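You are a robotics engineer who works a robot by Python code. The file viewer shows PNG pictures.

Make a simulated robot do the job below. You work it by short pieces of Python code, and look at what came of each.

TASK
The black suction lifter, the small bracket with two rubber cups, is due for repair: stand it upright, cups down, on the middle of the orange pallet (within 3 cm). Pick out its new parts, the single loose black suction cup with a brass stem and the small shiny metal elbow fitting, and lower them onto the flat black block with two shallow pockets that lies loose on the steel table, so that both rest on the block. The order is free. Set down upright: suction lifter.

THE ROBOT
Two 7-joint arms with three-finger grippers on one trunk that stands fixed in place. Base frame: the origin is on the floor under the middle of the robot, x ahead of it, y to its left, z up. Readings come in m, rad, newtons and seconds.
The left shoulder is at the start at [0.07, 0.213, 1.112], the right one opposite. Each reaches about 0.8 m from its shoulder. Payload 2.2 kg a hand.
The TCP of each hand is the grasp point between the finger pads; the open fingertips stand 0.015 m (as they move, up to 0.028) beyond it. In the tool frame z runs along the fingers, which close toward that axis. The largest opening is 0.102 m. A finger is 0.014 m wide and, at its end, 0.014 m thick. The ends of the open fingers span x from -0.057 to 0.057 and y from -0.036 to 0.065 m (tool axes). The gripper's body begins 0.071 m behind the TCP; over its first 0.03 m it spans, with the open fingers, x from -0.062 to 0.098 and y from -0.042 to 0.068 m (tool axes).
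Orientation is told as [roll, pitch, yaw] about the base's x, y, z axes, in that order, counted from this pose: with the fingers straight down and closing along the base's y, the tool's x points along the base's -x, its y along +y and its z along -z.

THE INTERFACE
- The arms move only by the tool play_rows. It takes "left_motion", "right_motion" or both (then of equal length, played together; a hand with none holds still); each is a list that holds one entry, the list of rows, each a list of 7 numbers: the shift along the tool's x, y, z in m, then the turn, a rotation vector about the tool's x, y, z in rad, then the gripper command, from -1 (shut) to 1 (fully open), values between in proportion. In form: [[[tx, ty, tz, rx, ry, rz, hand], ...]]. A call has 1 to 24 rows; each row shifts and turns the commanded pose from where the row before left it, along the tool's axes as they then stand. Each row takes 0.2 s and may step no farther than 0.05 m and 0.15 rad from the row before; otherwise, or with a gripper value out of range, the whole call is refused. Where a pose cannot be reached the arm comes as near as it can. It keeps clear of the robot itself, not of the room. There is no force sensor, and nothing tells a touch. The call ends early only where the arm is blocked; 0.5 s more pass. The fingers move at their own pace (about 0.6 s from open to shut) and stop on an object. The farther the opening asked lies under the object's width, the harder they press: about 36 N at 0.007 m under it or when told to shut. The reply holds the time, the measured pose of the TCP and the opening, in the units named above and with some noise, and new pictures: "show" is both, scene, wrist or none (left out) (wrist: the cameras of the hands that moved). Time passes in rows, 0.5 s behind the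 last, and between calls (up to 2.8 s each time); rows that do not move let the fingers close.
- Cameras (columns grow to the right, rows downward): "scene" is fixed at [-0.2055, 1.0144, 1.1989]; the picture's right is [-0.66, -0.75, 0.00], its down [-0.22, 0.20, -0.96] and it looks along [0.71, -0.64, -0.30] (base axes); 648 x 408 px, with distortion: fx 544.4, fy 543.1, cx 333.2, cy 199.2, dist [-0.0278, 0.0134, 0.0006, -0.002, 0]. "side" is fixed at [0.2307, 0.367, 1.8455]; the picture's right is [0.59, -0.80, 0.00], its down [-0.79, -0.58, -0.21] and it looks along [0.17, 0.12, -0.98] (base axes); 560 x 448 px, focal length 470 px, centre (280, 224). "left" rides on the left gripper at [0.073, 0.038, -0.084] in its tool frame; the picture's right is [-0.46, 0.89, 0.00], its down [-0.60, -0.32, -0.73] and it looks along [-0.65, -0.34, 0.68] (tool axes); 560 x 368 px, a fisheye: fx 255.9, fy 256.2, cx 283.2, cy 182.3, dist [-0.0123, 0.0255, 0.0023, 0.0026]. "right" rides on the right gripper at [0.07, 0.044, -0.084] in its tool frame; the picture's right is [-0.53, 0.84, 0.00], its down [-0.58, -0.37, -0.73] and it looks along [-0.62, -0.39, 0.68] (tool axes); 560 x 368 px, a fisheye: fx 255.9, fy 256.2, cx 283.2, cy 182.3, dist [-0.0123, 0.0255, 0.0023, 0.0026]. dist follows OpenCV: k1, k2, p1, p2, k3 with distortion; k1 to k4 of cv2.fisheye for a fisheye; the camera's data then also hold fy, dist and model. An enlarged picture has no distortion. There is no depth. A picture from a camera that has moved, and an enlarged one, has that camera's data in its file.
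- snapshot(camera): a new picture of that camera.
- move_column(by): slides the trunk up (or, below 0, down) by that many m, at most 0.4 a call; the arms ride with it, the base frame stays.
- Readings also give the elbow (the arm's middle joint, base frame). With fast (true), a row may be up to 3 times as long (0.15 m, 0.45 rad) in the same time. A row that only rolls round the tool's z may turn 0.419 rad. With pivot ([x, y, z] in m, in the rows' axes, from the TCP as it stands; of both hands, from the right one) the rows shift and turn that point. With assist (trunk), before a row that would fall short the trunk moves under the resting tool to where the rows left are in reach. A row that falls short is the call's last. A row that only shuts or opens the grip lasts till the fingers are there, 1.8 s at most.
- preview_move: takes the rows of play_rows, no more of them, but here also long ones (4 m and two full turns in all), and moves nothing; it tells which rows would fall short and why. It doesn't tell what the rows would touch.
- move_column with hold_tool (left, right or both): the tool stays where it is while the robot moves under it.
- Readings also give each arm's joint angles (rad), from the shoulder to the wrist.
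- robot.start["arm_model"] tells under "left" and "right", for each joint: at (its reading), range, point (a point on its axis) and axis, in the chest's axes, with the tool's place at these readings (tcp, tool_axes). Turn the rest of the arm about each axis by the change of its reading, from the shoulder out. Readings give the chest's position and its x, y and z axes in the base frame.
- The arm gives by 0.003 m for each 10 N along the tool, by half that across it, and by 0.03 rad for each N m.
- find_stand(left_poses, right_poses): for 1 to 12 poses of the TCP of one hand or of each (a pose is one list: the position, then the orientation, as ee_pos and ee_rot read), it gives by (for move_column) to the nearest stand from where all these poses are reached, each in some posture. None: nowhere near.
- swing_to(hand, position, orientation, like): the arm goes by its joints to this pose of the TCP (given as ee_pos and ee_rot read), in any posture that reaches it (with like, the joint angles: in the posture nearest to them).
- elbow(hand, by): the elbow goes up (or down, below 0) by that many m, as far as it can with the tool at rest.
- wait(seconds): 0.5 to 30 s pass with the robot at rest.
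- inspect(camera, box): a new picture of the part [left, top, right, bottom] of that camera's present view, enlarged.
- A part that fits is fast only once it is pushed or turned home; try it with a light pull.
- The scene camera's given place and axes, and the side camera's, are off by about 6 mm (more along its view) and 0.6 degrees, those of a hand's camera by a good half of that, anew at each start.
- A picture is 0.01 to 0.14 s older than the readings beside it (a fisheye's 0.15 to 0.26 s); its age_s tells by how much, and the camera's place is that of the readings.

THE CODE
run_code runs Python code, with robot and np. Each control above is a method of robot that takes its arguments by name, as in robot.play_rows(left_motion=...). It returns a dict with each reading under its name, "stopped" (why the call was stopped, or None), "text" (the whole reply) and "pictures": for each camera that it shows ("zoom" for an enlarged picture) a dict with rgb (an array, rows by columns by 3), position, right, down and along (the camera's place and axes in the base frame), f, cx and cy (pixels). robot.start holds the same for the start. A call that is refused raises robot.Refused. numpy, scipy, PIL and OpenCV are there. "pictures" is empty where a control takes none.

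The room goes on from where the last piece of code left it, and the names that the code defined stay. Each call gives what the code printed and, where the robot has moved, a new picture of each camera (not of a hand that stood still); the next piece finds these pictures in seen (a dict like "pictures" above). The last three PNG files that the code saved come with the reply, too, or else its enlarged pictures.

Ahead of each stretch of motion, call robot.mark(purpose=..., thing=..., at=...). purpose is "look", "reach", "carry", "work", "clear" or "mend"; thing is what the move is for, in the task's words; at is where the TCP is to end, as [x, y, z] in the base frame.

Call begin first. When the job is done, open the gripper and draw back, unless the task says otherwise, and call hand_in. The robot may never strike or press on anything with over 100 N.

Request:
begin()

```text
The code runs in /workdir/runs/start0.
t: 0.0
left_ee_pos: [0.3013, 0.3515, 1.0946]
left_ee_rot: [0.0, 0.0, 0.0]
left_gripper_width: 0.1
left_joint angles: [0.264, 1.998, 0.215, 2.128, -0.949, 1.737, -2.543]
left_elbow: [0.0625, 0.4862, 1.2451]
right_ee_pos: [0.4366, 0.089, 1.0595]
right_ee_rot: [-0.001, 0.0, 0.001]
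right_gripper_width: 0.0994
right_joint angles: [1.902, -0.044, -1.457, 1.269, -1.279, 1.756, -1.784]
right_elbow: [0.3535, -0.1694, 1.2126]
trunk travel left (down, up): [-0.65, 0.29]
chest position: [-0.0002, 0.0004, 1.1125]
chest axes: [[1.0, 0.0004, 0.0], [-0.0004, 1.0, 0.0], [0.0, 0.0, 1.0]]
at 0 s; pictures: scene, right, left, side
```

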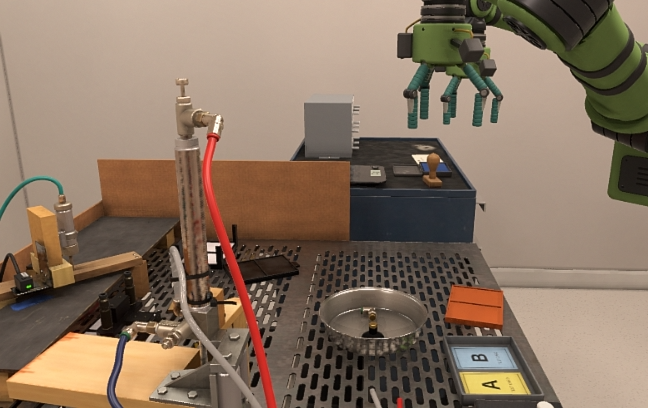

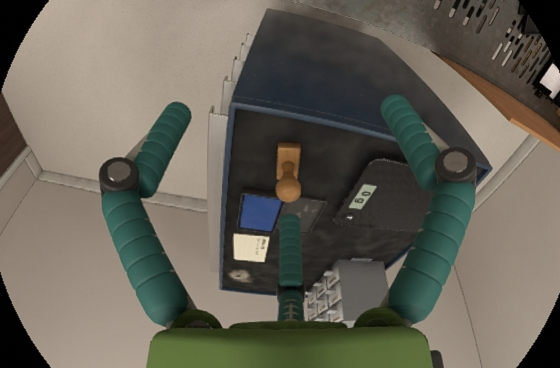

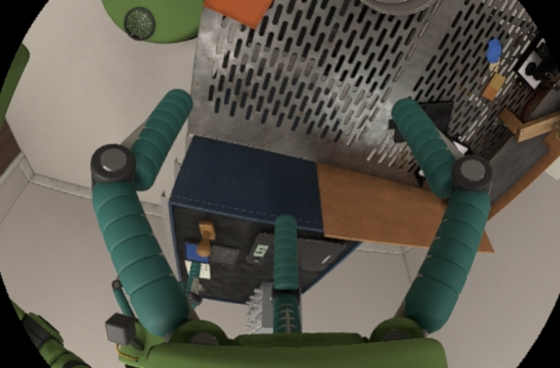

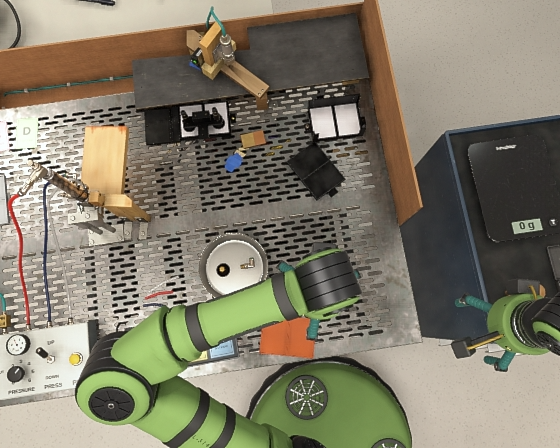

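```python
from PIL import Image
import cv2, json
print(robot.start.keys())
for k,p in robot.start['pictures'].items():
    print(k,{a:b for a,b in p.items() if a!='rgb'})
print(robot.start['arm_model'])
def sv(p,name):
    Image.fromarray(p['rgb']).save(name)
Z={}
def zoom(cam,box,name):
    r=robot.inspect(camera=cam,box=box); p=r['pictures']['zoom']; Z[name]=p; sv(p,name+'.png'); print(name,p['rgb'].shape,{a:b for a,b in p.items() if a!='rgb'}); return p
zoom('side',[140,80,260,170],'a');zoom('side',[190,225,280,305],'b');zoom('side',[265,85,385,205],'c')
```

```text
dict_keys(['stopped', 'text', 't', 'left_ee_pos', 'left_ee_rot', 'left_gripper_width', 'left_joint angles', 'left_elbow', 'right_ee_pos', 'right_ee_rot', 'right_gripper_width', 'right_joint angles', 'right_elbow', 'trunk travel left (down, up)', 'chest position', 'chest axes', 'pictures', 'arm_model'])
scene {'position': array([-0.2055,  1.0144,  1.1989]), 'right': array([-0.6648, -0.747 ,  0.    ]), 'down': array([-0.2213,  0.1969, -0.9551]), 'along': array([ 0.7135, -0.635 , -0.2962]), 'f': 544.4, 'cx': 333.2, 'cy': 199.2, 'fy': 543.1, 'dist': array([-0.0278,  0.0134,  0.0006, -0.002 ,  0.    ]), 'model': 'radial', 'age_s': 0.078}
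right {'position': array([0.3665, 0.1333, 1.1437]), 'right': array([ 0.5329,  0.8462, -0.    ]), 'down': array([ 0.5777, -0.3638,  0.7307]), 'along': array([ 0.6182, -0.3894, -0.6827]), 'f': 255.9, 'cx': 283.2, 'cy': 182.3, 'fy': 256.2, 'dist': array([-0.0123,  0.0255,  0.0023,  0.0026]), 'model': 'fisheye', 'age_s': 0.167}
left {'position': array([0.2269, 0.3889, 1.1799]), 'right': array([4.642e-01, 8.858e-01, 6.000e-04]), 'down': array([ 0.6041, -0.3171,  0.7311]), 'along': array([ 0.6478, -0.339 , -0.6823]), 'f': 255.9, 'cx': 283.2, 'cy': 182.3, 'fy': 256.2, 'dist': array([-0.0123,  0.0255,  0.0023,  0.0026]), 'model': 'fisheye', 'age_s': 0.236}
side {'position': array([0.2307, 0.367 , 1.8455]), 'right': array([ 0.5936, -0.8048,  0.    ]), 'down': array([-0.7873, -0.5807, -0.2073]), 'along': array([ 0.1669,  0.1231, -0.9783]), 'f': 469.6, 'cx': 280.0, 'cy': 224.0, 'age_s': 0.087}
{'left': {'at': [0.26424, 1.99858, 0.21555, 2.12756, -0.94963, 1.73573, -2.54225], 'range': [[-1.15192, 2.96706], [-0.40143, 2.56563], [-2.56563, 2.56563], [0.03491, 2.51327], [-2.86234, 2.86234], [-2.00713, 2.00713], [-3.00197, 3.00197]], 'point': [[0.07, 0.1462, 0.0], [0.07, 0.2133, 0.0], [0.0602, 0.2956, 0.0362], [0.063, 0.4852, 0.1335], [0.1464, 0.4565, 0.1646], [0.3007, 0.3512, 0.1958], [0.3007, 0.3512, 0.1408]], 'axis': [[0.0, -1.0, 0.0], [0.9653, 0.0, 0.2612], [0.1083, -0.9099, -0.4005], [0.4385, 0.4053, -0.8021], [-0.8147, 0.5561, -0.1644], [0.5638, 0.8259, -0.0001], [-0.0001, 0.0002, 1.0]], 'slides': [False, False, False, False, False, False, False], 'tcp': [0.3007, 0.3511, -0.0177], 'tool_axes': [[-1.0, -0.0003, -0.0001], [-0.0003, 1.0, -0.0002], [0.0001, -0.0002, -1.0]]}, 'right': {'at': [1.90223, -0.04346, -1.45822, 1.26938, -1.27863, 1.75632, -1.78303], 'range': [[-1.15192, 2.96706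], [-0.40143, 2.56563], [-2.56563, 2.56563], [0.03491, 2.51327], [-2.86234, 2.86234], [-2.00713, 2.00713], [-3.00197, 3.00197]], 'point': [[0.07, -0.1462, 0.0], [0.07, -0.2133, 0.0], [0.1555, -0.2093, 0.0294], [0.3527, -0.1716, 0.1007], [0.3977, -0.0933, 0.1253], [0.4368, 0.0886, 0.1602], [0.4368, 0.0886, 0.1052]], 'axis': [[0.0, -1.0, 0.0], [0.3253, 0.0, -0.9456], [0.9447, 0.0435, 0.325], [-0.3187, -0.1123, 0.9412], [0.2065, 0.9609, 0.1846], [-0.9777, 0.2101, 0.0002], [-0.0001, 0.0001, -1.0]], 'slides': [False, False, False, False, False, False, False], 'tcp': [0.4368, 0.0886, -0.0533], 'tool_axes': [[-1.0, -0.0005, 0.0001], [-0.0005, 1.0, 0.0001], [-0.0001, 0.0001, -1.0]]}}
a (448, 560, 3) {'position': array([0.2307, 0.367 , 1.8455]), 'right': array([ 0.5936, -0.8048,  0.    ]), 'down': array([-0.7873, -0.5807, -0.2073]), 'along': array([ 0.1669,  0.1231, -0.9783]), 'f': 2191.3, 'cx': 653.3, 'cy': 686.0, 'age_s': 0.087}
b (448, 560, 3) {'position': array([0.2307, 0.367 , 1.8455]), 'right': array([ 0.5936, -0.8048,  0.    ]), 'down': array([-0.7873, -0.5807, -0.2073]), 'along': array([ 0.1669,  0.1231, -0.9783]), 'f': 2629.6, 'cx': 532.0, 'cy': -5.6, 'age_s': 0.087}
c (448, 560, 3) {'position': array([0.2307, 0.367 , 1.8455]), 'right': array([ 0.5936, -0.8048,  0.    ]), 'down': array([-0.7873, -0.5807, -0.2073]), 'along': array([ 0.1669,  0.1231, -0.9783]), 'f': 1753.0, 'cx': 112.0, 'cy': 518.9, 'age_s': 0.087}
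at 0 s; pictures: a.png, b.png, c.png
```

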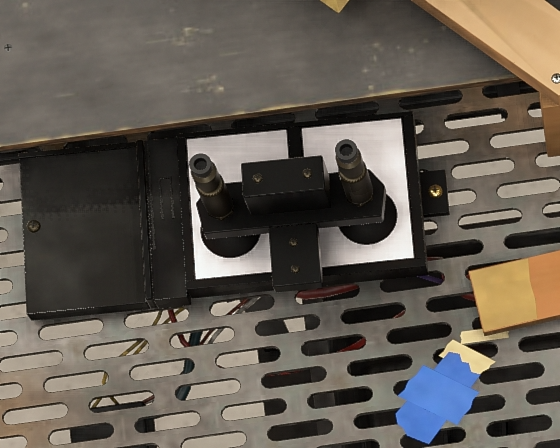

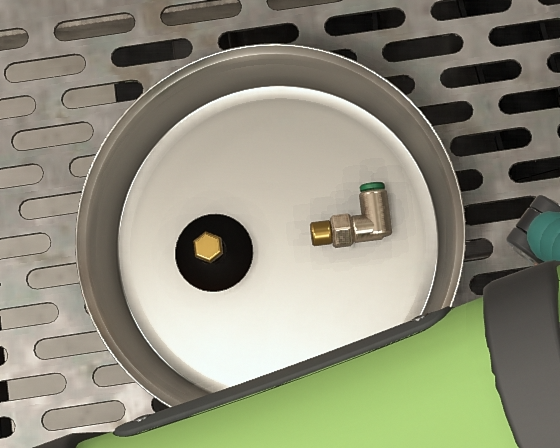

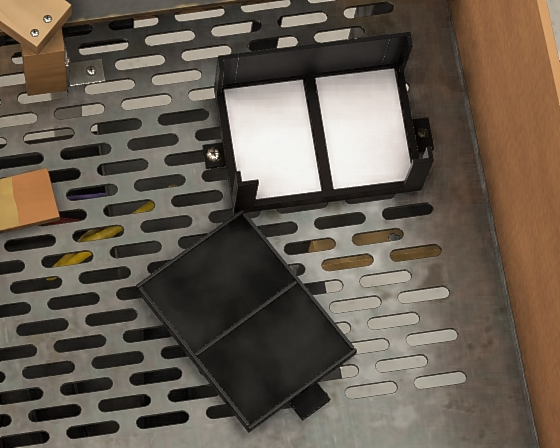

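```python
zoom('scene',[80,265,180,345],'d');zoom('scene',[315,275,435,365],'e');zoom('scene',[195,215,315,305],'f')
```

```text
d (411, 648, 3) {'position': array([-0.2055,  1.0144,  1.1989]), 'right': array([-0.6648, -0.747 ,  0.    ]), 'down': array([-0.2213,  0.1969, -0.9551]), 'along': array([ 0.7135, -0.635 , -0.2962]), 'f': 2768.3, 'cx': 1359.8, 'cy': -335.9, 'age_s': 0.078}
e (411, 648, 3) {'position': array([-0.2055,  1.0144,  1.1989]), 'right': array([-0.6648, -0.747 ,  0.    ]), 'down': array([-0.2213,  0.1969, -0.9551]), 'along': array([ 0.7135, -0.635 , -0.2962]), 'f': 2462.4, 'cx': 133.8, 'cy': -343.8, 'age_s': 0.078}
f (411, 648, 3) {'position': array([-0.2055,  1.0144,  1.1989]), 'right': array([-0.6648, -0.747 ,  0.    ]), 'down': array([-0.2213,  0.1969, -0.9551]), 'along': array([ 0.7135, -0.635 , -0.2962]), 'f': 2473.8, 'cx': 679.3, 'cy': -71.9, 'age_s': 0.078}
at 0 s; pictures: d.png, e.png, f.png
```

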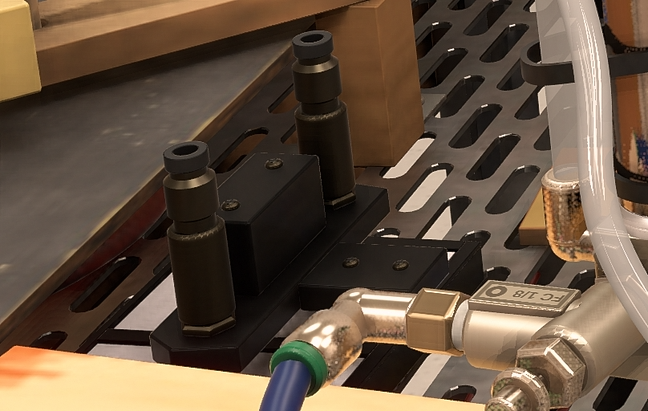

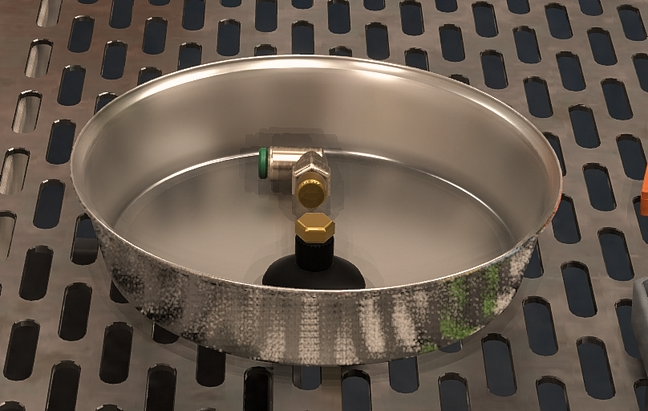

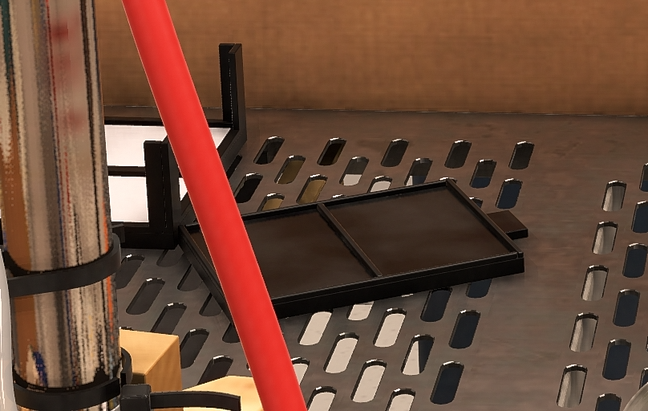

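```python
zoom('scene',[425,270,525,345],'g');zoom('side',[240,295,340,375],'h');zoom('side',[80,0,400,256],'i')
```

```text
g (411, 648, 3) {'position': array([-0.2055,  1.0144,  1.1989]), 'right': array([-0.6648, -0.747 ,  0.    ]), 'down': array([-0.2213,  0.1969, -0.9551]), 'along': array([ 0.7135, -0.635 , -0.2962]), 'f': 2945.1, 'cx': -447.6, 'cy': -384.5, 'age_s': 0.078}
h (448, 560, 3) {'position': array([0.2307, 0.367 , 1.8455]), 'right': array([ 0.5936, -0.8048,  0.    ]), 'down': array([-0.7873, -0.5807, -0.2073]), 'along': array([ 0.1669,  0.1231, -0.9783]), 'f': 2629.6, 'cx': 224.0, 'cy': -397.6, 'age_s': 0.087}
i (448, 560, 3) {'position': array([0.2307, 0.367 , 1.8455]), 'right': array([ 0.5936, -0.8048,  0.    ]), 'down': array([-0.7873, -0.5807, -0.2073]), 'along': array([ 0.1669,  0.1231, -0.9783]), 'f': 821.7, 'cx': 350.0, 'cy': 392.0, 'age_s': 0.087}
at 0 s; pictures: g.png, h.png, i.png
```

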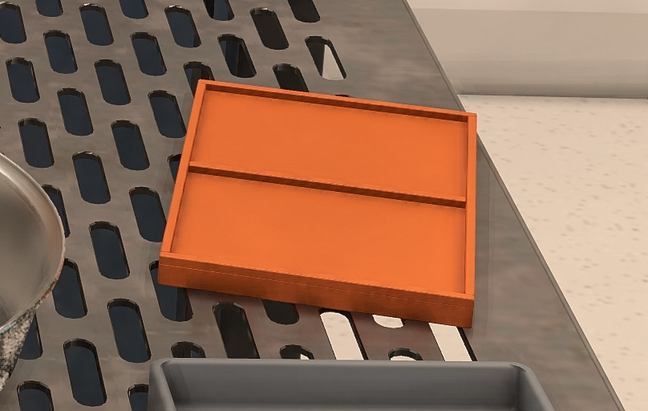

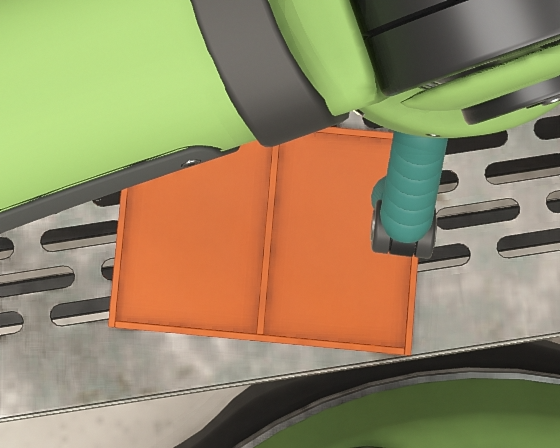

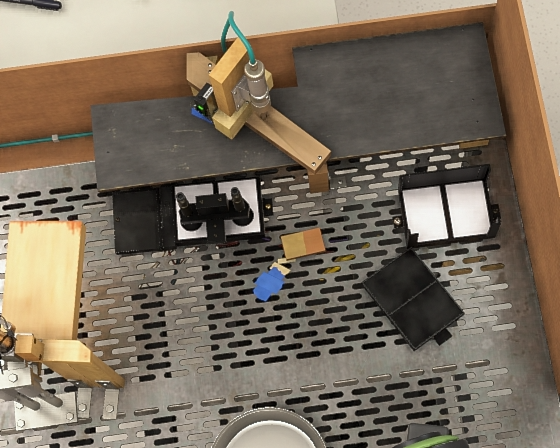

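```python
def ray(p,uv):
    u,v=uv; f=p['f']; fy=p.get('fy',f)
    if 'dist' in p and p.get('model') in('fisheye','radial'):
        K=np.array([[f,0,p['cx']],[0,fy,p['cy']],[0,0,1.]])
        pt=np.array([[[u,v]]],float)
        if p['model']=='fisheye': x,y=cv2.fisheye.undistortPoints(pt,K,np.array(p['dist'],float))[0,0]
        else: x,y=cv2.undistortPoints(pt,K,np.array(p['dist'],float))[0,0]
    else: x,y=(u-p['cx'])/f,(v-p['cy'])/fy
    d=x*p['right']+y*p['down']+p['along']
    return np.array(p['position']),d/np.linalg.norm(d)
def tri(*obs):
    A=np.zeros((3,3));b=np.zeros(3);rs=[ray(p,uv) for p,uv in obs]
    for o,d in rs:
        M=np.eye(3)-np.outer(d,d);A+=M;b+=M@o
    x=np.linalg.solve(A,b)
    return x,[np.linalg.norm(np.cross(x-o,d)) for o,d in rs]
def onz(p,uv,z):
    o,d=ray(p,uv);return o+d*(z-o[2])/d[2]
def proj(p,X):
    X=np.array(X,float)-p['position'];c=np.array([X@p['right'],X@p['down'],X@p['along']]);f=p['f'];fy=p.get('fy',f)
    if 'dist' in p and p.get('model') in('fisheye','radial'):
        K=np.array([[f,0,p['cx']],[0,fy,p['cy']],[0,0,1.]])
        if p['model']=='fisheye': return cv2.fisheye.projectPoints(c.reshape(1,1,3),np.zeros(3),np.zeros(3),K,np.array(p['dist'],float))[0][0,0]
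        return cv2.projectPoints(c.reshape(1,1,3),np.zeros(3),np.zeros(3),K,np.array(p['dist'],float))[0][0,0]
    return np.array([p['cx']+f*c[0]/c[2],p['cy']+fy*c[1]/c[2]])
np.set_printoptions(precision=4,suppress=True)
def T(n,*o):
    x,e=tri(*[(Z[a],uv) for a,uv in o]);print(n,x,np.round(e,4));return x
T('stemL',('a',(201,163)),('d',(186,150)))
T('stemR',('a',(346,149)),('d',(312,39)))
T('screwL',('a',(258,178)),('d',(231,205)))
T('screwR',('a',(307,173)),('d',(274,163)))
T('tab screw1',('a',(293,242)),('d',(351,262)))
T('tab screw2',('a',(295,268)),('d',(400,265)))
T('cup top',('b',(207,245)),('e',(315,220)))
T('elbow brass end',('b',(311,234)),('e',(313,193)))
T('elbow green',('b',(372,185)),('e',(262,163)))
T('blk1',('c',(137,288)),('f',(236,309)))
T('blk2',('c',(243,212)),('f',(179,226)))
T('blk3',('c',(356,351)),('f',(450,180)))
T('blk4',('c',(249,430)),('f',(523,255)))
T('pal near-left',('h',(110,324)),('g',(474,297)))
T('pal far-left',('h',(411,354)),('g',(477,114)))
T('pal mid',('h',(260,335)),('g',(466,203)))
```

```text
stemL [0.4736 0.8144 0.8707] [0.0016 0.0016]
stemR [0.5206 0.7633 0.8697] [0.0018 0.0018]
screwL [0.491  0.7998 0.8427] [0.0016 0.0016]
screwR [0.5074 0.782  0.8427] [0.0016 0.0016]
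tab screw1 [0.4803 0.774  0.8205] [0.0016 0.0016]
tab screw2 [0.47   0.7646 0.8204] [0.0016 0.0016]
cup top [0.249  0.5384 0.8185] [0.001 0.001]
elbow brass end [0.2771 0.5101 0.805 ] [0.001 0.001]
elbow green [0.3074 0.503  0.8006] [0.0011 0.0011]
blk1 [0.5409 0.5757 0.7854] [0.0013 0.0013]
blk2 [0.6229 0.5514 0.7849] [0.0012 0.0012]
blk3 [0.5894 0.4398 0.7842] [0.0015 0.0015]
blk4 [0.5073 0.4644 0.785 ] [0.0011 0.0011]
pal near-left [0.1537 0.3652 0.7907] [0.0008 0.0008]
pal far-left [0.2141 0.2647 0.7882] [0.0005 0.0005]
pal mid [0.1854 0.3162 0.7882] [0.0001 0.0001]
at 0 s; pictures: none, as the robot has not moved
```

```python
zoom('scene',[390,20,520,135],'j');zoom('side',[170,90,245,150],'k');zoom('scene',[0,60,300,408],'l')
from scipy.spatial.transform import Rotation as Ro
R0=np.diag([-1.,1,-1])
def R_of(rpy): return Ro.from_euler('xyz',rpy).as_matrix()@R0
def rpy_of(R): return Ro.from_matrix(R@R0.T).as_euler('xyz')
def Rtool(az,tilt,roll):
    # tool leaning by tilt toward azimuth az (fingers point outward), roll about its own z
    ax=np.array([np.sin(az),-np.cos(az),0])
    return Ro.from_rotvec(ax*tilt).as_matrix()@R0@Ro.from_rotvec([0,0,roll]).as_matrix()
D=np.deg2rad
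for t in (0,20,30,35,40,45,50,60):
    R=Rtool(D(50),D(t),0)
    try:
        r=robot.find_stand(left_poses=[[0.497,0.789,0.84]+list(rpy_of(R))]); print(t,R[:,2],r['text'])
    except Exception as e: print(t,e)
```

```text
j (411, 648, 3) {'position': array([-0.2055,  1.0144,  1.1989]), 'right': array([-0.6648, -0.747 ,  0.    ]), 'down': array([-0.2213,  0.1969, -0.9551]), 'along': array([ 0.7135, -0.635 , -0.2962]), 'f': 1917.0, 'cx': -108.2, 'cy': 637.5, 'age_s': 0.078}
k (448, 560, 3) {'position': array([0.2307, 0.367 , 1.8455]), 'right': array([ 0.5936, -0.8048,  0.    ]), 'down': array([-0.7873, -0.5807, -0.2073]), 'along': array([ 0.1669,  0.1231, -0.9783]), 'f': 3506.1, 'cx': 821.3, 'cy': 1000.5, 'age_s': 0.087}
l (411, 648, 3) {'position': array([-0.2055,  1.0144,  1.1989]), 'right': array([-0.6648, -0.747 ,  0.    ]), 'down': array([-0.2213,  0.1969, -0.9551]), 'along': array([ 0.7135, -0.635 , -0.2962]), 'f': 635.8, 'cx': 394.3, 'cy': 164.3, 'age_s': 0.078}
0 [ 0.  0. -1.] by: None
20 [ 0.2198  0.262  -0.9397] by: None
30 [ 0.3214  0.383  -0.866 ] by: None
35 [ 0.3687  0.4394 -0.8192] by: None
40 [ 0.4132  0.4924 -0.766 ] by: None
45 [ 0.4545  0.5417 -0.7071] by: None
50 [ 0.4924  0.5868 -0.6428] by: None
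60 [ 0.5567  0.6634 -0.5   ] by: -0.1
at 0 s; pictures: scene, side, j.png, k.png, l.png
```

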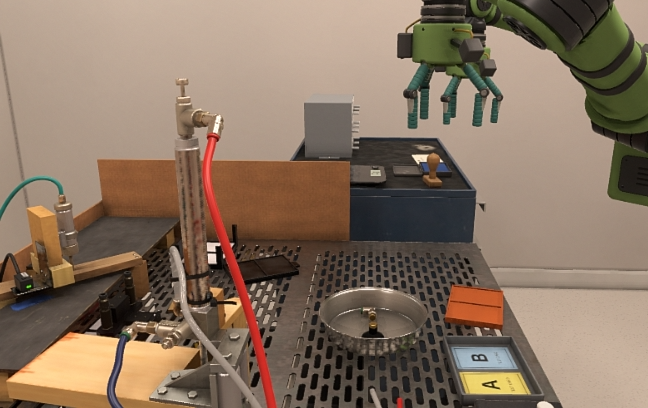

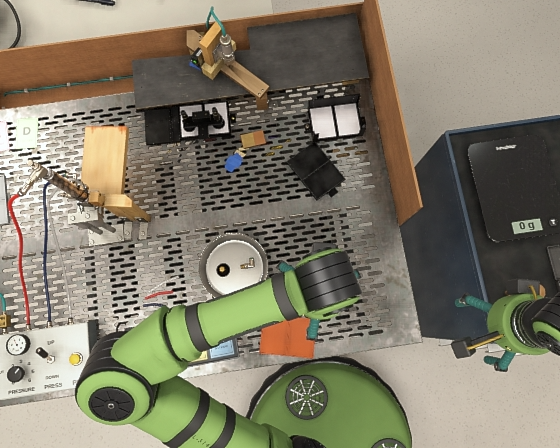

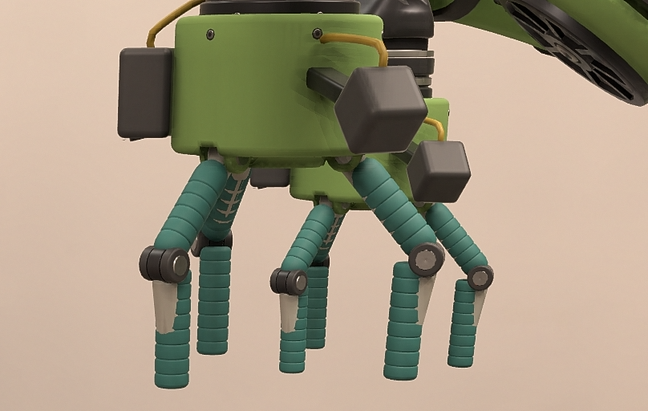

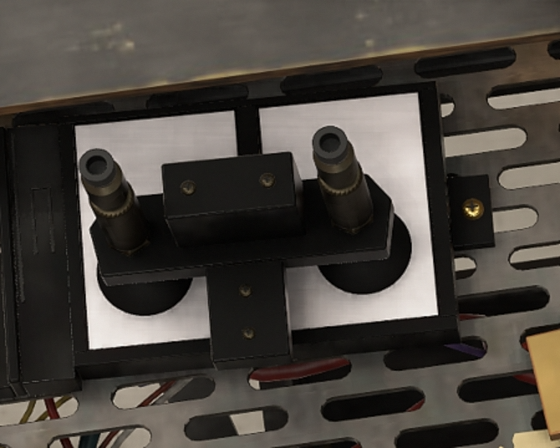

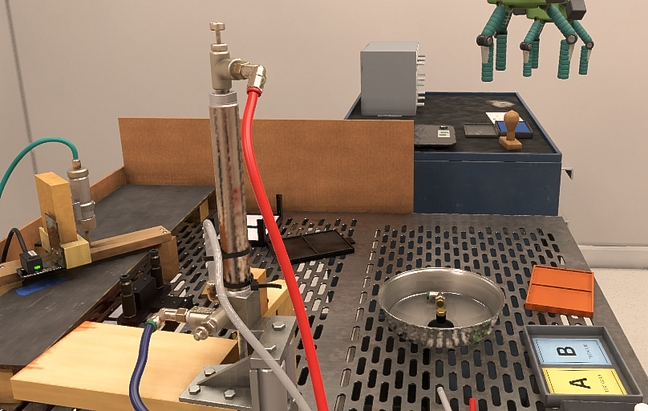

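```python
AM=robot.start['arm_model']['left']
q0=np.array(AM['at']);PT=np.array(AM['point']);AX=np.array(AM['axis']);AX/=np.linalg.norm(AX,axis=1)[:,None];RG=np.array(AM['range'])
def fk(q,ch=1.1125,full=False):
    R=np.eye(3);t=np.zeros(3);pts=[]
    for i in range(7):
        pts.append(R@PT[i]+t)
        Ri=Ro.from_rotvec(AX[i]*(q[i]-q0[i])).as_matrix()
        t=R@(PT[i]-Ri@PT[i])+t;R=R@Ri
    o=np.array([0,0,ch])
    p=R@np.array(AM['tcp'])+t+o;Rt=R@np.array(AM['tool_axes']).T
    return (p,Rt,np.array(pts)+o) if full else (p,Rt)
for q4 in (0.035,0.1,0.2,0.3,0.4,0.6,0.8):
    q=q0.copy();q[3]=q4;_,_,P=fk(q,full=True);print(q4,np.linalg.norm(P[5]-P[1]))
for t in (40,45,50,52,55,58,60,65,70,80,90):
  for ro in (0,90,180,-90):
    R=Rtool(D(53),D(t),D(ro))
    r=robot.find_stand(left_poses=[[0.497,0.789,0.84]+list(rpy_of(R))]); print(t,ro,r['text'],end=' | ')
  print()
for x in (0.5,0.52,0.54,0.56,0.58):
    P=np.array([0.07,0.213,0.8])+x*np.array([.86,.51,0]);print(x,robot.find_stand(left_poses=[list(P)+[0,0,0]])['text'])
```

```text
0.035 0.5809468605980914
0.1 0.5821793735884194
0.2 0.582876546402127
0.3 0.5821191203134651
0.4 0.5799089974544315
0.6 0.5711564990254643
0.8 0.5567069408149169
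40 0 by: None | 40 90 by: None | 40 180 by: None | 40 -90 by: None | 
45 0 by: None | 45 90 by: None | 45 180 by: None | 45 -90 by: None | 
50 0 by: None | 50 90 by: None | 50 180 by: None | 50 -90 by: None | 
52 0 by: -0.1 | 52 90 by: -0.1 | 52 180 by: -0.1 | 52 -90 by: -0.1 | 
55 0 by: -0.1 | 55 90 by: -0.1 | 55 180 by: -0.1 | 55 -90 by: -0.1 | 
58 0 by: -0.1 | 58 90 by: -0.1 | 58 180 by: -0.1 | 58 -90 by: -0.1 | 
60 0 by: -0.1 | 60 90 by: -0.1 | 60 180 by: -0.1 | 60 -90 by: -0.1 | 
65 0 by: -0.2 | 65 90 by: -0.2 | 65 180 by: -0.2 | 65 -90 by: -0.2 | 
70 0 by: -0.2 | 70 90 by: -0.2 | 70 180 by: -0.2 | 70 -90 by: -0.2 | 
80 0 by: -0.2 | 80 90 by: -0.2 | 80 180 by: -0.2 | 80 -90 by: -0.2 | 
90 0 by: -0.2 | 90 90 by: -0.2 | 90 180 by: -0.2 | 90 -90 by: -0.2 | 
0.5 by: -0.1
0.52 by: -0.1
0.54 by: -0.1
0.56 by: None
0.58 by: None
at 0 s; pictures: scene, side
```

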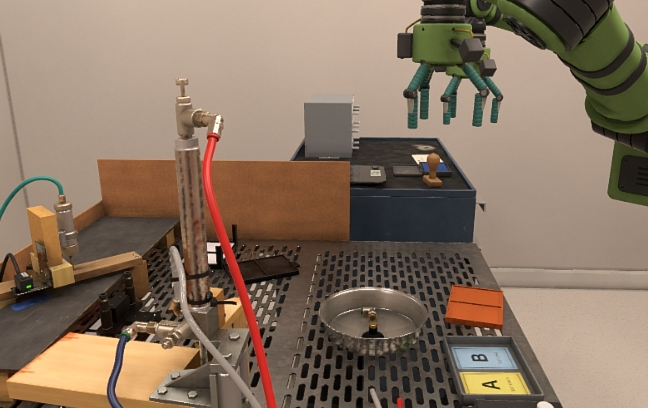

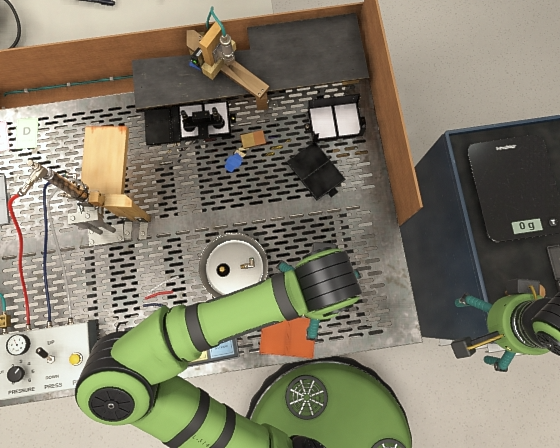

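```python
st=robot.start
p0=np.array(st['left_ee_pos']);Rc=R_of(st['left_ee_rot'])
def row(pa,Ra,pb,Rb,g):
    return list(Ra.T@(np.array(pb)-pa))+list(Ro.from_matrix(Ra.T@Rb).as_rotvec())+[g]
for x in (0.54,0.55,0.56,0.565,0.57,0.575,0.58):
    P=np.array([0.07,0.213,0.9])+x*np.array([.86,.51,0])
    r=robot.preview_move(left_motion=[[row(p0,Rc,P,R0,1)]]);print(x,r['text'])
print(r.keys())
```

```text
0.54 left hand would fall short: row 1 (row 1: joint 1, 7 at its end (1 is at the shoulder); short by 0.05 m and 0.0 rad; another posture of the arm reaches the last pose; with assist the robot looks for a place from which the rows are in reach)
0.55 left hand would fall short: row 1 (row 1: joint 1, 7 at its end (1 is at the shoulder); short by 0.062 m and 0.0 rad; another posture of the arm reaches the last pose; with assist the robot looks for a place from which the rows are in reach)
0.56 left hand would fall short: row 1 (row 1: joint 1, 7 at its end (1 is at the shoulder); short by 0.074 m and 0.0 rad; another posture of the arm reaches the last pose; with assist the robot looks for a place from which the rows are in reach)
0.565 left hand would fall short: row 1 (row 1: joint 1, 7 at its end (1 is at the shoulder); short by 0.08 m and 0.0 rad; another posture of the arm reaches the last pose; with assist the robot looks for a place from which the rows are in reach)
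0.57 left hand would fall short: row 1 (row 1: joint 1, 7 at its end (1 is at the shoulder); short by 0.087 m and 0.0 rad; another posture of the arm reaches the last pose; with assist the robot looks for a place from which the rows are in reach)
0.575 left hand would fall short: row 1 (row 1: joint 1, 7 at its end (1 is at the shoulder); short by 0.092 m and 0.0 rad; another posture of the arm reaches the last pose; with assist the robot looks for a place from which the rows are in reach)
0.58 left hand would fall short: row 1 (row 1: joint 1, 7 at its end (1 is at the shoulder); short by 0.097 m and 0.0 rad; another posture of the arm reaches the last pose; with assist the robot looks for a place from which the rows are in reach)
dict_keys(['stopped', 'text', 'left hand would fall short', 'pictures'])
at 0 s; pictures: scene, side
```

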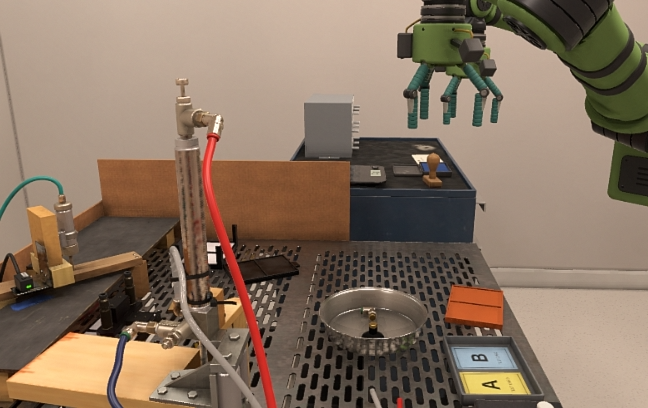

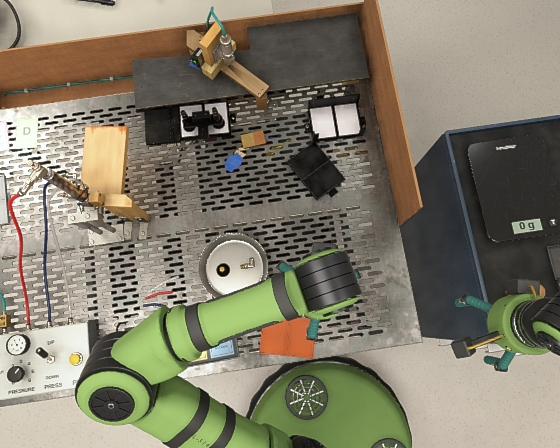

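```python
zoom('scene',[335,295,415,345],'m');zoom('side',[205,245,265,293],'n');zoom('side',[0,130,200,290],'o')
for uv in [(78,238),(467,235),(272,44)]:
    for z in (0.81,0.82,0.83): print('rim side',uv,z,onz(Z['b'],uv,z))
def fitc(P):
    P=np.array(P)[:,:2];A=np.c_[2*P,np.ones(len(P))];s=np.linalg.lstsq(A,(P**2).sum(1),rcond=None)[0];return s[:2],np.sqrt(s[2]+s[0]**2+s[1]**2)
for z in (0.80,0.81,0.82,0.83):
    print('rim',z,fitc([onz(Z['b'],uv,z) for uv in [(78,238),(467,235),(272,44),(134,102),(410,102),(134,376)]]),fitc([onz(Z['e'],uv,z) for uv in [(70,172),(563,185),(315,55),(315,290),(140,90),(490,95),(150,255),(480,265)]]))
for z in (0.77,0.78,0.79,0.80):
    print('floor',z,fitc([onz(Z['b'],uv,z) for uv in [(118,245),(437,243),(277,86),(165,133),(390,133),(165,357)]]),fitc([onz(Z['e'],uv,z) for uv in [(125,205),(180,170),(255,153),(400,160),(470,190),(505,222)]]))
```

```text
m (411, 648, 3) {'position': array([-0.2055,  1.0144,  1.1989]), 'right': array([-0.6648, -0.747 ,  0.    ]), 'down': array([-0.2213,  0.1969, -0.9551]), 'along': array([ 0.7135, -0.635 , -0.2962]), 'f': 4391.4, 'cx': -14.9, 'cy': -773.2, 'age_s': 0.078}
n (448, 560, 3) {'position': array([0.2307, 0.367 , 1.8455]), 'right': array([ 0.5936, -0.8048,  0.    ]), 'down': array([-0.7873, -0.5807, -0.2073]), 'along': array([ 0.1669,  0.1231, -0.9783]), 'f': 4382.6, 'cx': 700.0, 'cy': -196.0, 'age_s': 0.087}
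o (448, 560, 3) {'position': array([0.2307, 0.367 , 1.8455]), 'right': array([ 0.5936, -0.8048,  0.    ]), 'down': array([-0.7873, -0.5807, -0.2073]), 'along': array([ 0.1669,  0.1231, -0.9783]), 'f': 1314.8, 'cx': 784.0, 'cy': 263.2, 'age_s': 0.087}
rim side (78, 238) 0.81 [0.2219 0.5832 0.81  ]
rim side (78, 238) 0.82 [0.2219 0.5811 0.82  ]
rim side (78, 238) 0.83 [0.222 0.579 0.83 ]
rim side (467, 235) 0.81 [0.314  0.4603 0.81  ]
rim side (467, 235) 0.82 [0.3132 0.4594 0.82  ]
rim side (467, 235) 0.83 [0.3124 0.4585 0.83  ]
rim side (272, 44) 0.81 [0.3291 0.5691 0.81  ]
rim side (272, 44) 0.82 [0.3282 0.5672 0.82  ]
rim side (272, 44) 0.83 [0.3272 0.5652 0.83  ]
rim 0.8 (array([0.2687, 0.524 ]), np.float64(0.07732107730860262)) (array([0.2957, 0.4882]), np.float64(0.07897376012164307))
rim 0.81 (array([0.2683, 0.5225]), np.float64(0.07658151655003367)) (array([0.2831, 0.5014]), np.float64(0.0769939717004469))
rim 0.82 (array([0.2679, 0.521 ]), np.float64(0.07584195579146254)) (array([0.2706, 0.5146]), np.float64(0.07501418327924698))
rim 0.83 (array([0.2676, 0.5195]), np.float64(0.07510239503289062)) (array([0.258 , 0.5277]), np.float64(0.07303439485804779))
floor 0.77 (array([0.2686, 0.5249]), np.float64(0.06499805766181616)) (array([0.2927, 0.4911]), np.float64(0.0686862214364983))
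floor 0.78 (array([0.2683, 0.5234]), np.float64(0.06439370566124065)) (array([0.2811, 0.5033]), np.float64(0.0670847707152023))
floor 0.79 (array([0.2679, 0.5219]), np.float64(0.06378935366067064)) (array([0.2694, 0.5155]), np.float64(0.06548331999389935))
floor 0.8 (array([0.2676, 0.5205]), np.float64(0.06318500166009397)) (array([0.2578, 0.5277]), np.float64(0.06388186927260195))
at 0 s; pictures: m.png, n.png, o.png
```

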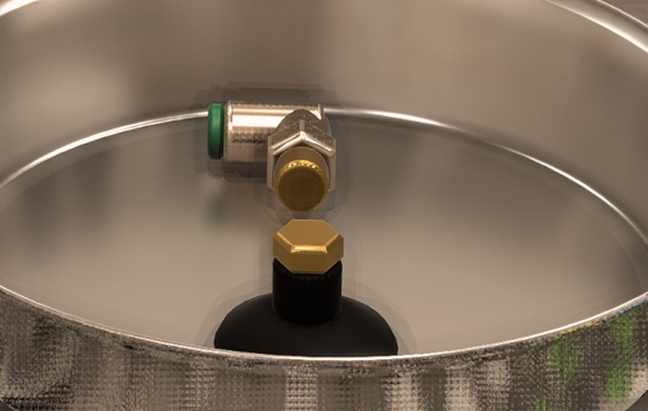

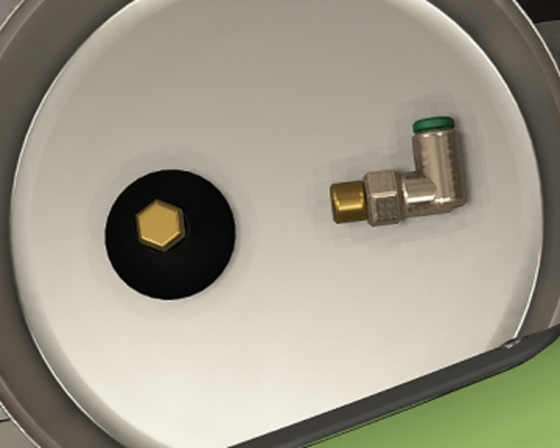

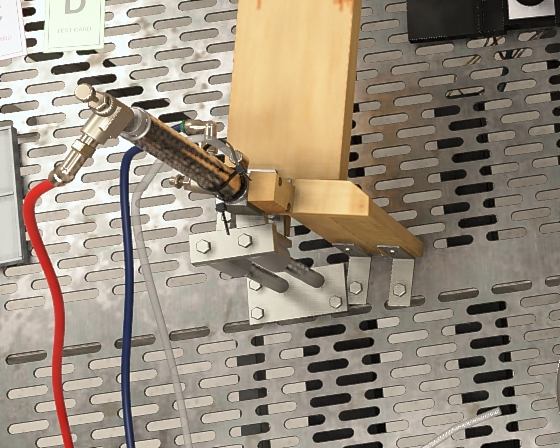

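```python
def projN(p,X):
    X=np.asarray(X,float).reshape(-1,3)-p['position'];c=np.c_[X@p['right'],X@p['down'],X@p['along']];f=p['f'];fy=p.get('fy',f)
    if 'dist' in p and p.get('model') in('fisheye','radial'):
        k=np.array(p['dist'],float)
        if p['model']=='fisheye':
            r=np.hypot(c[:,0],c[:,1])+1e-12;th=np.arctan2(r,c[:,2]);td=th*(1+k[0]*th**2+k[1]*th**4+k[2]*th**6+k[3]*th**8)
            return np.c_[p['cx']+f*td*c[:,0]/r,p['cy']+fy*td*c[:,1]/r]
        x,y=c[:,0]/c[:,2],c[:,1]/c[:,2];r2=x*x+y*y;a=1+k[0]*r2+k[1]*r2**2+k[4]*r2**3
        return np.c_[p['cx']+f*(x*a+2*k[2]*x*y+k[3]*(r2+2*x*x)),p['cy']+fy*(y*a+k[2]*(r2+2*y*y)+2*k[3]*x*y)]
    return np.c_[p['cx']+f*c[:,0]/c[:,2],p['cy']+fy*c[:,1]/c[:,2]]
def ortho(p,c,z,half=0.05,res=0.0005):
    n=int(round(2*half/res));g=(np.arange(n)-n/2)*res
    X=np.stack([c[0]-g[:,None]+0*g[None,:],c[1]-g[None,:]+0*g[:,None],np.full((n,n),z)],-1)
    uv=projN(p,X).reshape(n,n,2).astype(np.float32)
    return cv2.remap(p['rgb'],uv[...,0],uv[...,1],cv2.INTER_CUBIC)
def zoomat(cam,X,half,name,base=None):
    p=base or robot.start['pictures'][cam];u,v=projN(p,X)[0];H,W=p['rgb'].shape[:2]
    b=[int(u-half),int(v-half*H/W),int(u+half),int(v+half*H/W)];b=[max(0,b[0]),max(0,b[1]),min(W,b[2]),min(H,b[3])]
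    r=robot.inspect(camera=cam,box=b);Z[name]=r['pictures']['zoom'];return Z[name]
rows=[]
for c in [(0.40,0.47),(0.25,0.66),(0.33,0.37)]:
    a=zoomat('scene',[*c,0.78],80,'t1');b=zoomat('side',[*c,0.78],50,'t2')
    rows.append(np.hstack([ortho(a,c,0.78,0.07),ortho(b,c,0.78,0.07),ortho(robot.start['pictures']['left'],c,0.78,0.07)]))
Image.fromarray(np.vstack(rows)).save('p.png')
T('press top',('o',(86,93)),('l',(217,25)))
T('red fit',('o',(58,178)),('l',(256,88)))
T('wood top',('o',(362,184)),('l',(283,279)))
```

```text
press top [0.1972 0.8154 1.1623] [0.0007 0.0007]
red fit [0.1484 0.8169 1.1267] [0.0009 0.0009]
wood top [0.2484 0.7532 0.9349] [0.0075 0.0075]
at 0 s; pictures: p.png
```

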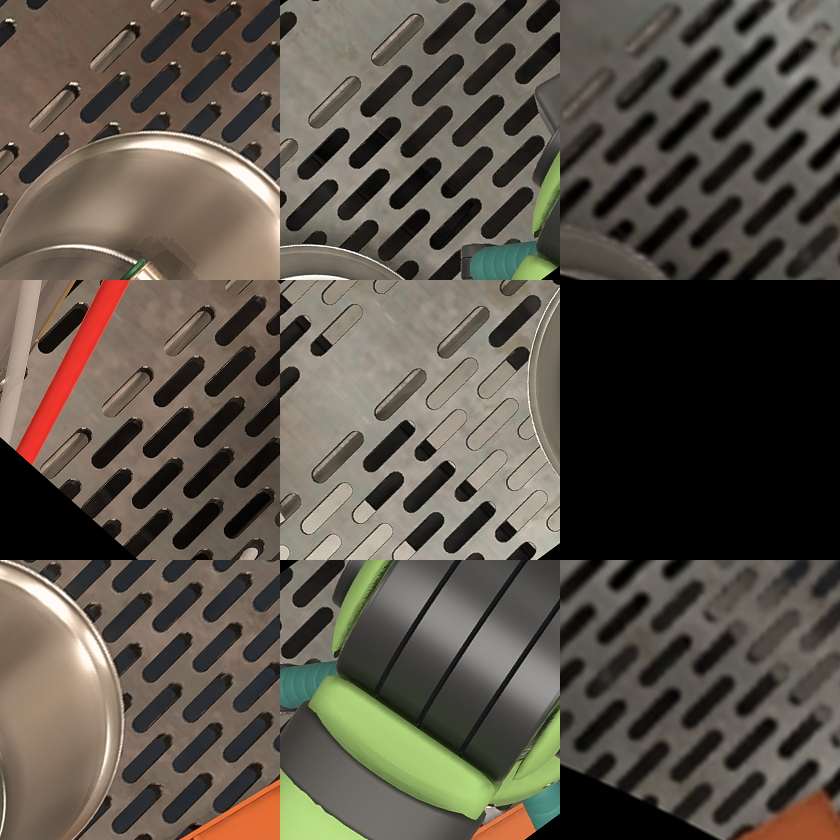

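```python
def rotv(a,t):
    K=np.array([[0,-a[2],a[1]],[a[2],0,-a[0]],[-a[1],a[0],0]]);return np.eye(3)+np.sin(t)*K+(1-np.cos(t))*K@K
TC=np.array(AM['tcp']);TA=np.array(AM['tool_axes']).T
def fkj(q,ch=1.1125):
    R=np.eye(3);t=np.array([0,0,ch]);pts=[];axs=[]
    for i in range(7):
        pts.append(R@PT[i]+t);axs.append(R@AX[i])
        Ri=rotv(AX[i],q[i]-q0[i]);t=R@(PT[i]-Ri@PT[i])+t;R=R@Ri
    p=R@TC+t;pts=np.array(pts);axs=np.array(axs)
    return p,R@TA,pts,np.vstack([np.cross(axs,p-pts).T,axs.T])
def ik(P,R,q,ch=1.1125,n=100,lim=True):
    q=np.array(q,float)
    for _ in range(n):
        p,Rt,pts,J=fkj(q,ch);e=np.r_[P-p,0.3*cv2.Rodrigues(R@Rt.T)[0].ravel()];J=J.copy();J[3:]*=0.3
        if np.linalg.norm(e)<1e-5:break
        dq=J.T@np.linalg.solve(J@J.T+1e-4*np.eye(6),e);dq*=min(1,0.3/np.abs(dq).max());q+=dq
        if lim:q=np.clip(q,RG[:,0],RG[:,1])
    return q,np.linalg.norm(e),pts
rng=np.random.default_rng(0)
def fam(P,R,ch=1.1125,N=120):
    out=[]
    for _ in range(N):
        q,e,pts=ik(np.array(P),R,rng.uniform(RG[:,0],RG[:,1]),ch,60)
        if e<1e-4: out.append((q,pts[3],np.min(np.minimum(q-RG[:,0],RG[:,1]-q))))
    return out
def show(name,P,R,ch=1.1125,k=8):
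    o=fam(P,R,ch);o=[x for x in o if x[1][2]>0.95];o.sort(key=lambda x:-x[2]);print(name,len(o))
    kept=[]
    for x in o:
        if all(np.abs(x[0]-y[0]).max()>0.7 for y in kept): kept.append(x)
    for x in kept[:k]:print('  ',np.round(x[0],2),np.round(x[1],2),round(x[2],2))
show('start',p0,R0)
show('cup',[0.249,0.538,0.832],R0)
show('block2',[0.557,0.48,0.823],R0)
show('lifter',[0.485,0.778,0.838],Rtool(D(42.6),D(54),0))
show('pallet',[0.207,0.329,0.838],Rtool(D(31),D(54),0))
show('pallet up',[0.207,0.329,0.838],Rtool(D(31),D(54),0),1.3)
```

```text
start 20
   [ 0.3   2.11  0.11  2.13  2.24 -1.64  0.52] [0.05 0.47 1.27] 0.37
   [ 0.28  2.05  0.17  2.13 -0.93  1.69 -2.57] [0.06 0.48 1.26] 0.31
   [ 2.93 -0.35  2.29  2.13  0.42  1.17  2.13] [0.15 0.13 1.39] 0.04
   [-0.22  1.75  0.86  2.13  2.09 -1.99  0.77] [0.1  0.51 1.18] 0.02
   [-0.25  1.75  0.9   2.13 -1.05  2.   -2.37] [0.11 0.51 1.18] 0.01
   [ 2.88  1.4  -2.23  2.13 -1.05  2.   -2.37] [0.11 0.51 1.18] 0.01
   [ 2.97  1.38 -2.33  2.13  2.1  -1.98  0.76] [0.1  0.51 1.18] 0.0
cup 48
   [ 0.75  1.98 -1.28  1.94  1.7  -1.02 -0.04] [0.01 0.5  1.19] 0.58
   [ 1.58  1.97 -1.8   1.94  1.49 -1.36 -0.03] [-0.02  0.5   1.11] 0.58
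   [ 1.96  0.3   2.02  1.94 -1.77 -0.93 -2.08] [0.33 0.33 1.21] 0.55
   [1.47 0.14 1.74 1.93 1.72 1.46 1.05] [0.36 0.28 1.08] 0.54
   [-0.    2.18 -0.93  1.94  2.11 -0.61 -0.23] [0.09 0.47 1.27] 0.39
   [2.42 0.55 2.21 1.94 0.71 0.47 1.47] [0.24 0.39 1.28] 0.36
   [ 2.48  0.59  2.23  1.94 -2.59 -0.43 -1.54] [0.23 0.4  1.29] 0.27
   [-0.15  2.24 -0.9   1.94 -0.84  0.51  2.78] [0.11 0.46 1.28] 0.23
block2 42
   [ 1.42  0.86 -1.58  0.75  1.59 -1.41 -0.1 ] [0.29 0.42 1.08] 0.59
   [1.56 0.16 1.93 0.75 1.31 1.32 2.26] [0.36 0.29 1.1 ] 0.56
   [ 1.45  0.14  1.66  0.75 -1.54 -1.44 -0.9 ] [0.36 0.28 1.07] 0.54
   [ 1.13  0.78 -0.8   0.75  1.03 -1.64 -0.16] [0.29 0.41 1.03] 0.37
   [1.2  0.19 1.02 0.75 2.28 1.69 2.34] [0.35 0.3  1.02] 0.32
   [ 1.19  0.2   0.99  0.75 -0.84 -1.7  -0.79] [0.35 0.3  1.02] 0.31
   [ 1.69  0.24  2.3   0.75 -2.25 -1.18 -0.81] [0.36 0.3  1.13] 0.26
   [ 1.    0.49  0.12  0.75  0.15 -1.82 -0.44] [0.31 0.36 0.99] 0.18
lifter 55
   [ 0.79  0.6   1.11  0.84  0.01 -0.86 -1.37] [0.25 0.4  0.96] 0.81
   [ 0.38  0.98  0.22  0.84  0.68 -0.68 -0.67] [0.16 0.47 0.97] 0.81
   [ 0.8   1.33 -1.12  0.84  1.15 -0.34 -0.14] [0.15 0.5  1.05] 0.81
   [ 1.42  0.61  2.07  0.84 -0.72 -0.66 -2.13] [0.3  0.41 1.06] 0.5
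   [ 1.42  1.33 -2.07  0.84  1.28 -0.19  0.07] [0.16 0.5  1.08] 0.49
   [ 0.37  0.99  0.19  0.84 -2.44  0.67  2.49] [0.15 0.47 0.97] 0.42
   [1.35 0.58 1.96 0.84 2.5  0.7  1.09] [0.3  0.4  1.05] 0.37
   [ 1.67  1.27 -2.53  0.84 -1.84  0.09 -2.88] [0.18 0.5  1.1 ] 0.04
pallet 0
pallet up 38
   [-0.54  0.99 -0.96  2.11  2.21  1.42 -1.55] [-0.01  0.45  1.13] 0.41
   [-0.49  1.01 -1.02  2.11 -0.92 -1.45  1.62] [-0.    0.45  1.13] 0.41
   [ 0.2   1.06 -1.85  2.11 -0.73 -1.72  1.87] [0.1  0.46 1.13] 0.28
   [ 2.69  2.12  2.07  2.11 -0.91 -1.47  1.63] [0.   0.46 1.13] 0.27
   [ 2.52  2.19  2.29  2.11  2.18  1.37 -1.59] [-0.03  0.45  1.13] 0.27
   [ 0.46  0.99 -2.17  2.11  2.52  1.82 -1.14] [0.14 0.45 1.13] 0.18
   [-1.01  0.38 -0.16  2.11 -1.11 -0.77  1.16] [-0.15  0.32  1.13] 0.14
   [-0.97 -0.27  0.28  2.11 -0.43 -0.2   0.05] [-0.16  0.14  1.11] 0.14
at 0 s; pictures: none, as the robot has not moved
```

```python
def Rh(yaw,tilt=0,az=0):
    # yaw, tilt, az in degrees: fingers lean by tilt toward azimuth az
    a=D(az);return rotv(np.array([np.sin(a),-np.cos(a),0]),D(tilt))@rotv(np.array([0,0,1.]),D(yaw))@R0
def prev(poses,p,R):
    rows=[]
    for P,Rn in poses:
        rows.append(row(p,R,P,Rn,0));p,R=np.array(P,float),Rn
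    return robot.preview_move(left_motion=[rows])['text']
seq=[([0.249,0.538,0.90],Rh(80)),([0.249,0.538,0.832],Rh(80)),([0.249,0.538,0.89],Rh(80)),([0.55,0.48,0.87],Rh(80)),([0.55,0.48,0.823],Rh(80)),([0.55,0.48,0.87],Rh(80)),
([0.29,0.50,0.89],Rh(82)),([0.29,0.50,0.822],Rh(82)),([0.29,0.50,0.89],Rh(82)),([0.565,0.535,0.87],Rh(82,10,33)),([0.565,0.535,0.813],Rh(82,10,33)),([0.55,0.54,0.88],Rh(82,10,33)),
([0.44,0.737,0.885],Rh(72.6,54,42.6)),([0.485,0.778,0.838],Rh(72.6,54,42.6)),([0.485,0.778,0.90],Rh(72.6,54,42.6))]
print(prev(seq,p0,Rc))
for az in (-5,10,20,31,45,60,-130,-150):
    R=Rh(az+30,54,az);P=np.array([0.221,0.337,0.828])-0.02*R[:,2]
    print(az,robot.find_stand(left_poses=[list(P)+list(rpy_of(R))])['text'])
```

```text
every row is in reach
-5 by: 0.1
10 by: 0.1
20 by: 0.1
31 by: 0.1
45 by: 0.1
60 by: 0.1
-130 by: 0.0
-150 by: 0.0
at 0 s; pictures: scene, side
```

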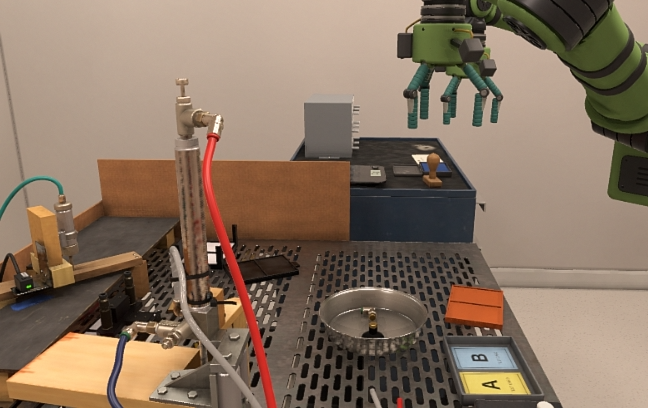

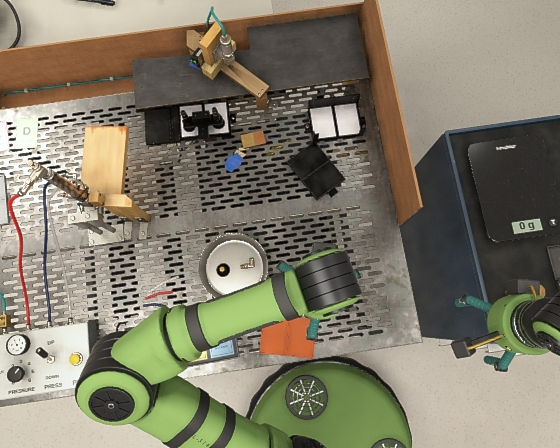

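```python
from PIL import ImageDraw
def fing(P,R,r,zt):
    return np.array([np.array(P)+R@np.array([r*np.cos(a),r*np.sin(a),zt]) for a in D(np.array([90,210,330]))])
def draw(p,pts=(),lines=(),name='x.png',s=2,crop=None):
    im=Image.fromarray(p['rgb']);im=im.resize((im.width*s,im.height*s),Image.BICUBIC);d=ImageDraw.Draw(im)
    for X in pts:
        u,v=(projN(p,X)[0]+0.5)*s;d.line([u-4,v,u+4,v],fill=(255,0,0));d.line([u,v-4,u,v+4],fill=(255,0,0))
    for L in lines:
        uv=(projN(p,L)+0.5)*s;d.line([tuple(x) for x in uv],fill=(255,255,0))
    if crop: im=im.crop([c*s for c in crop])
    if name: im.save(name)
    return im
def circ(c,r,R=np.eye(3),n=40):
    a=np.linspace(0,2*np.pi,n);return np.array(c)+r*(np.outer(np.cos(a),R[:,0])+np.outer(np.sin(a),R[:,1]))
pr=np.array(st['right_ee_pos']);Rr=R_of(st['right_ee_rot'])
FL=fing(p0,Rc,0.057,0.015);FR=fing(pr,Rr,0.057,0.015)
draw(Z['j'],list(FL)+list(FR),[circ(c,0.007) for c in list(FL)+list(FR)],'x.png')
Z['l0']=robot.inspect(camera='left',box=[120,40,440,300])['pictures']['zoom']
draw(Z['l0'],FL,[circ(c+[0,0,h],0.007) for c in FL for h in (0,0.02,0.04)],'y.png')
Z['s0']=robot.inspect(camera='side',box=[440,275,560,380])['pictures']['zoom']
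draw(Z['s0'],FR,[circ(c+[0,0,h],0.007) for c in FR for h in (0,0.04)],'z.png')
```

```text
at 0 s; pictures: x.png, y.png, z.png
```

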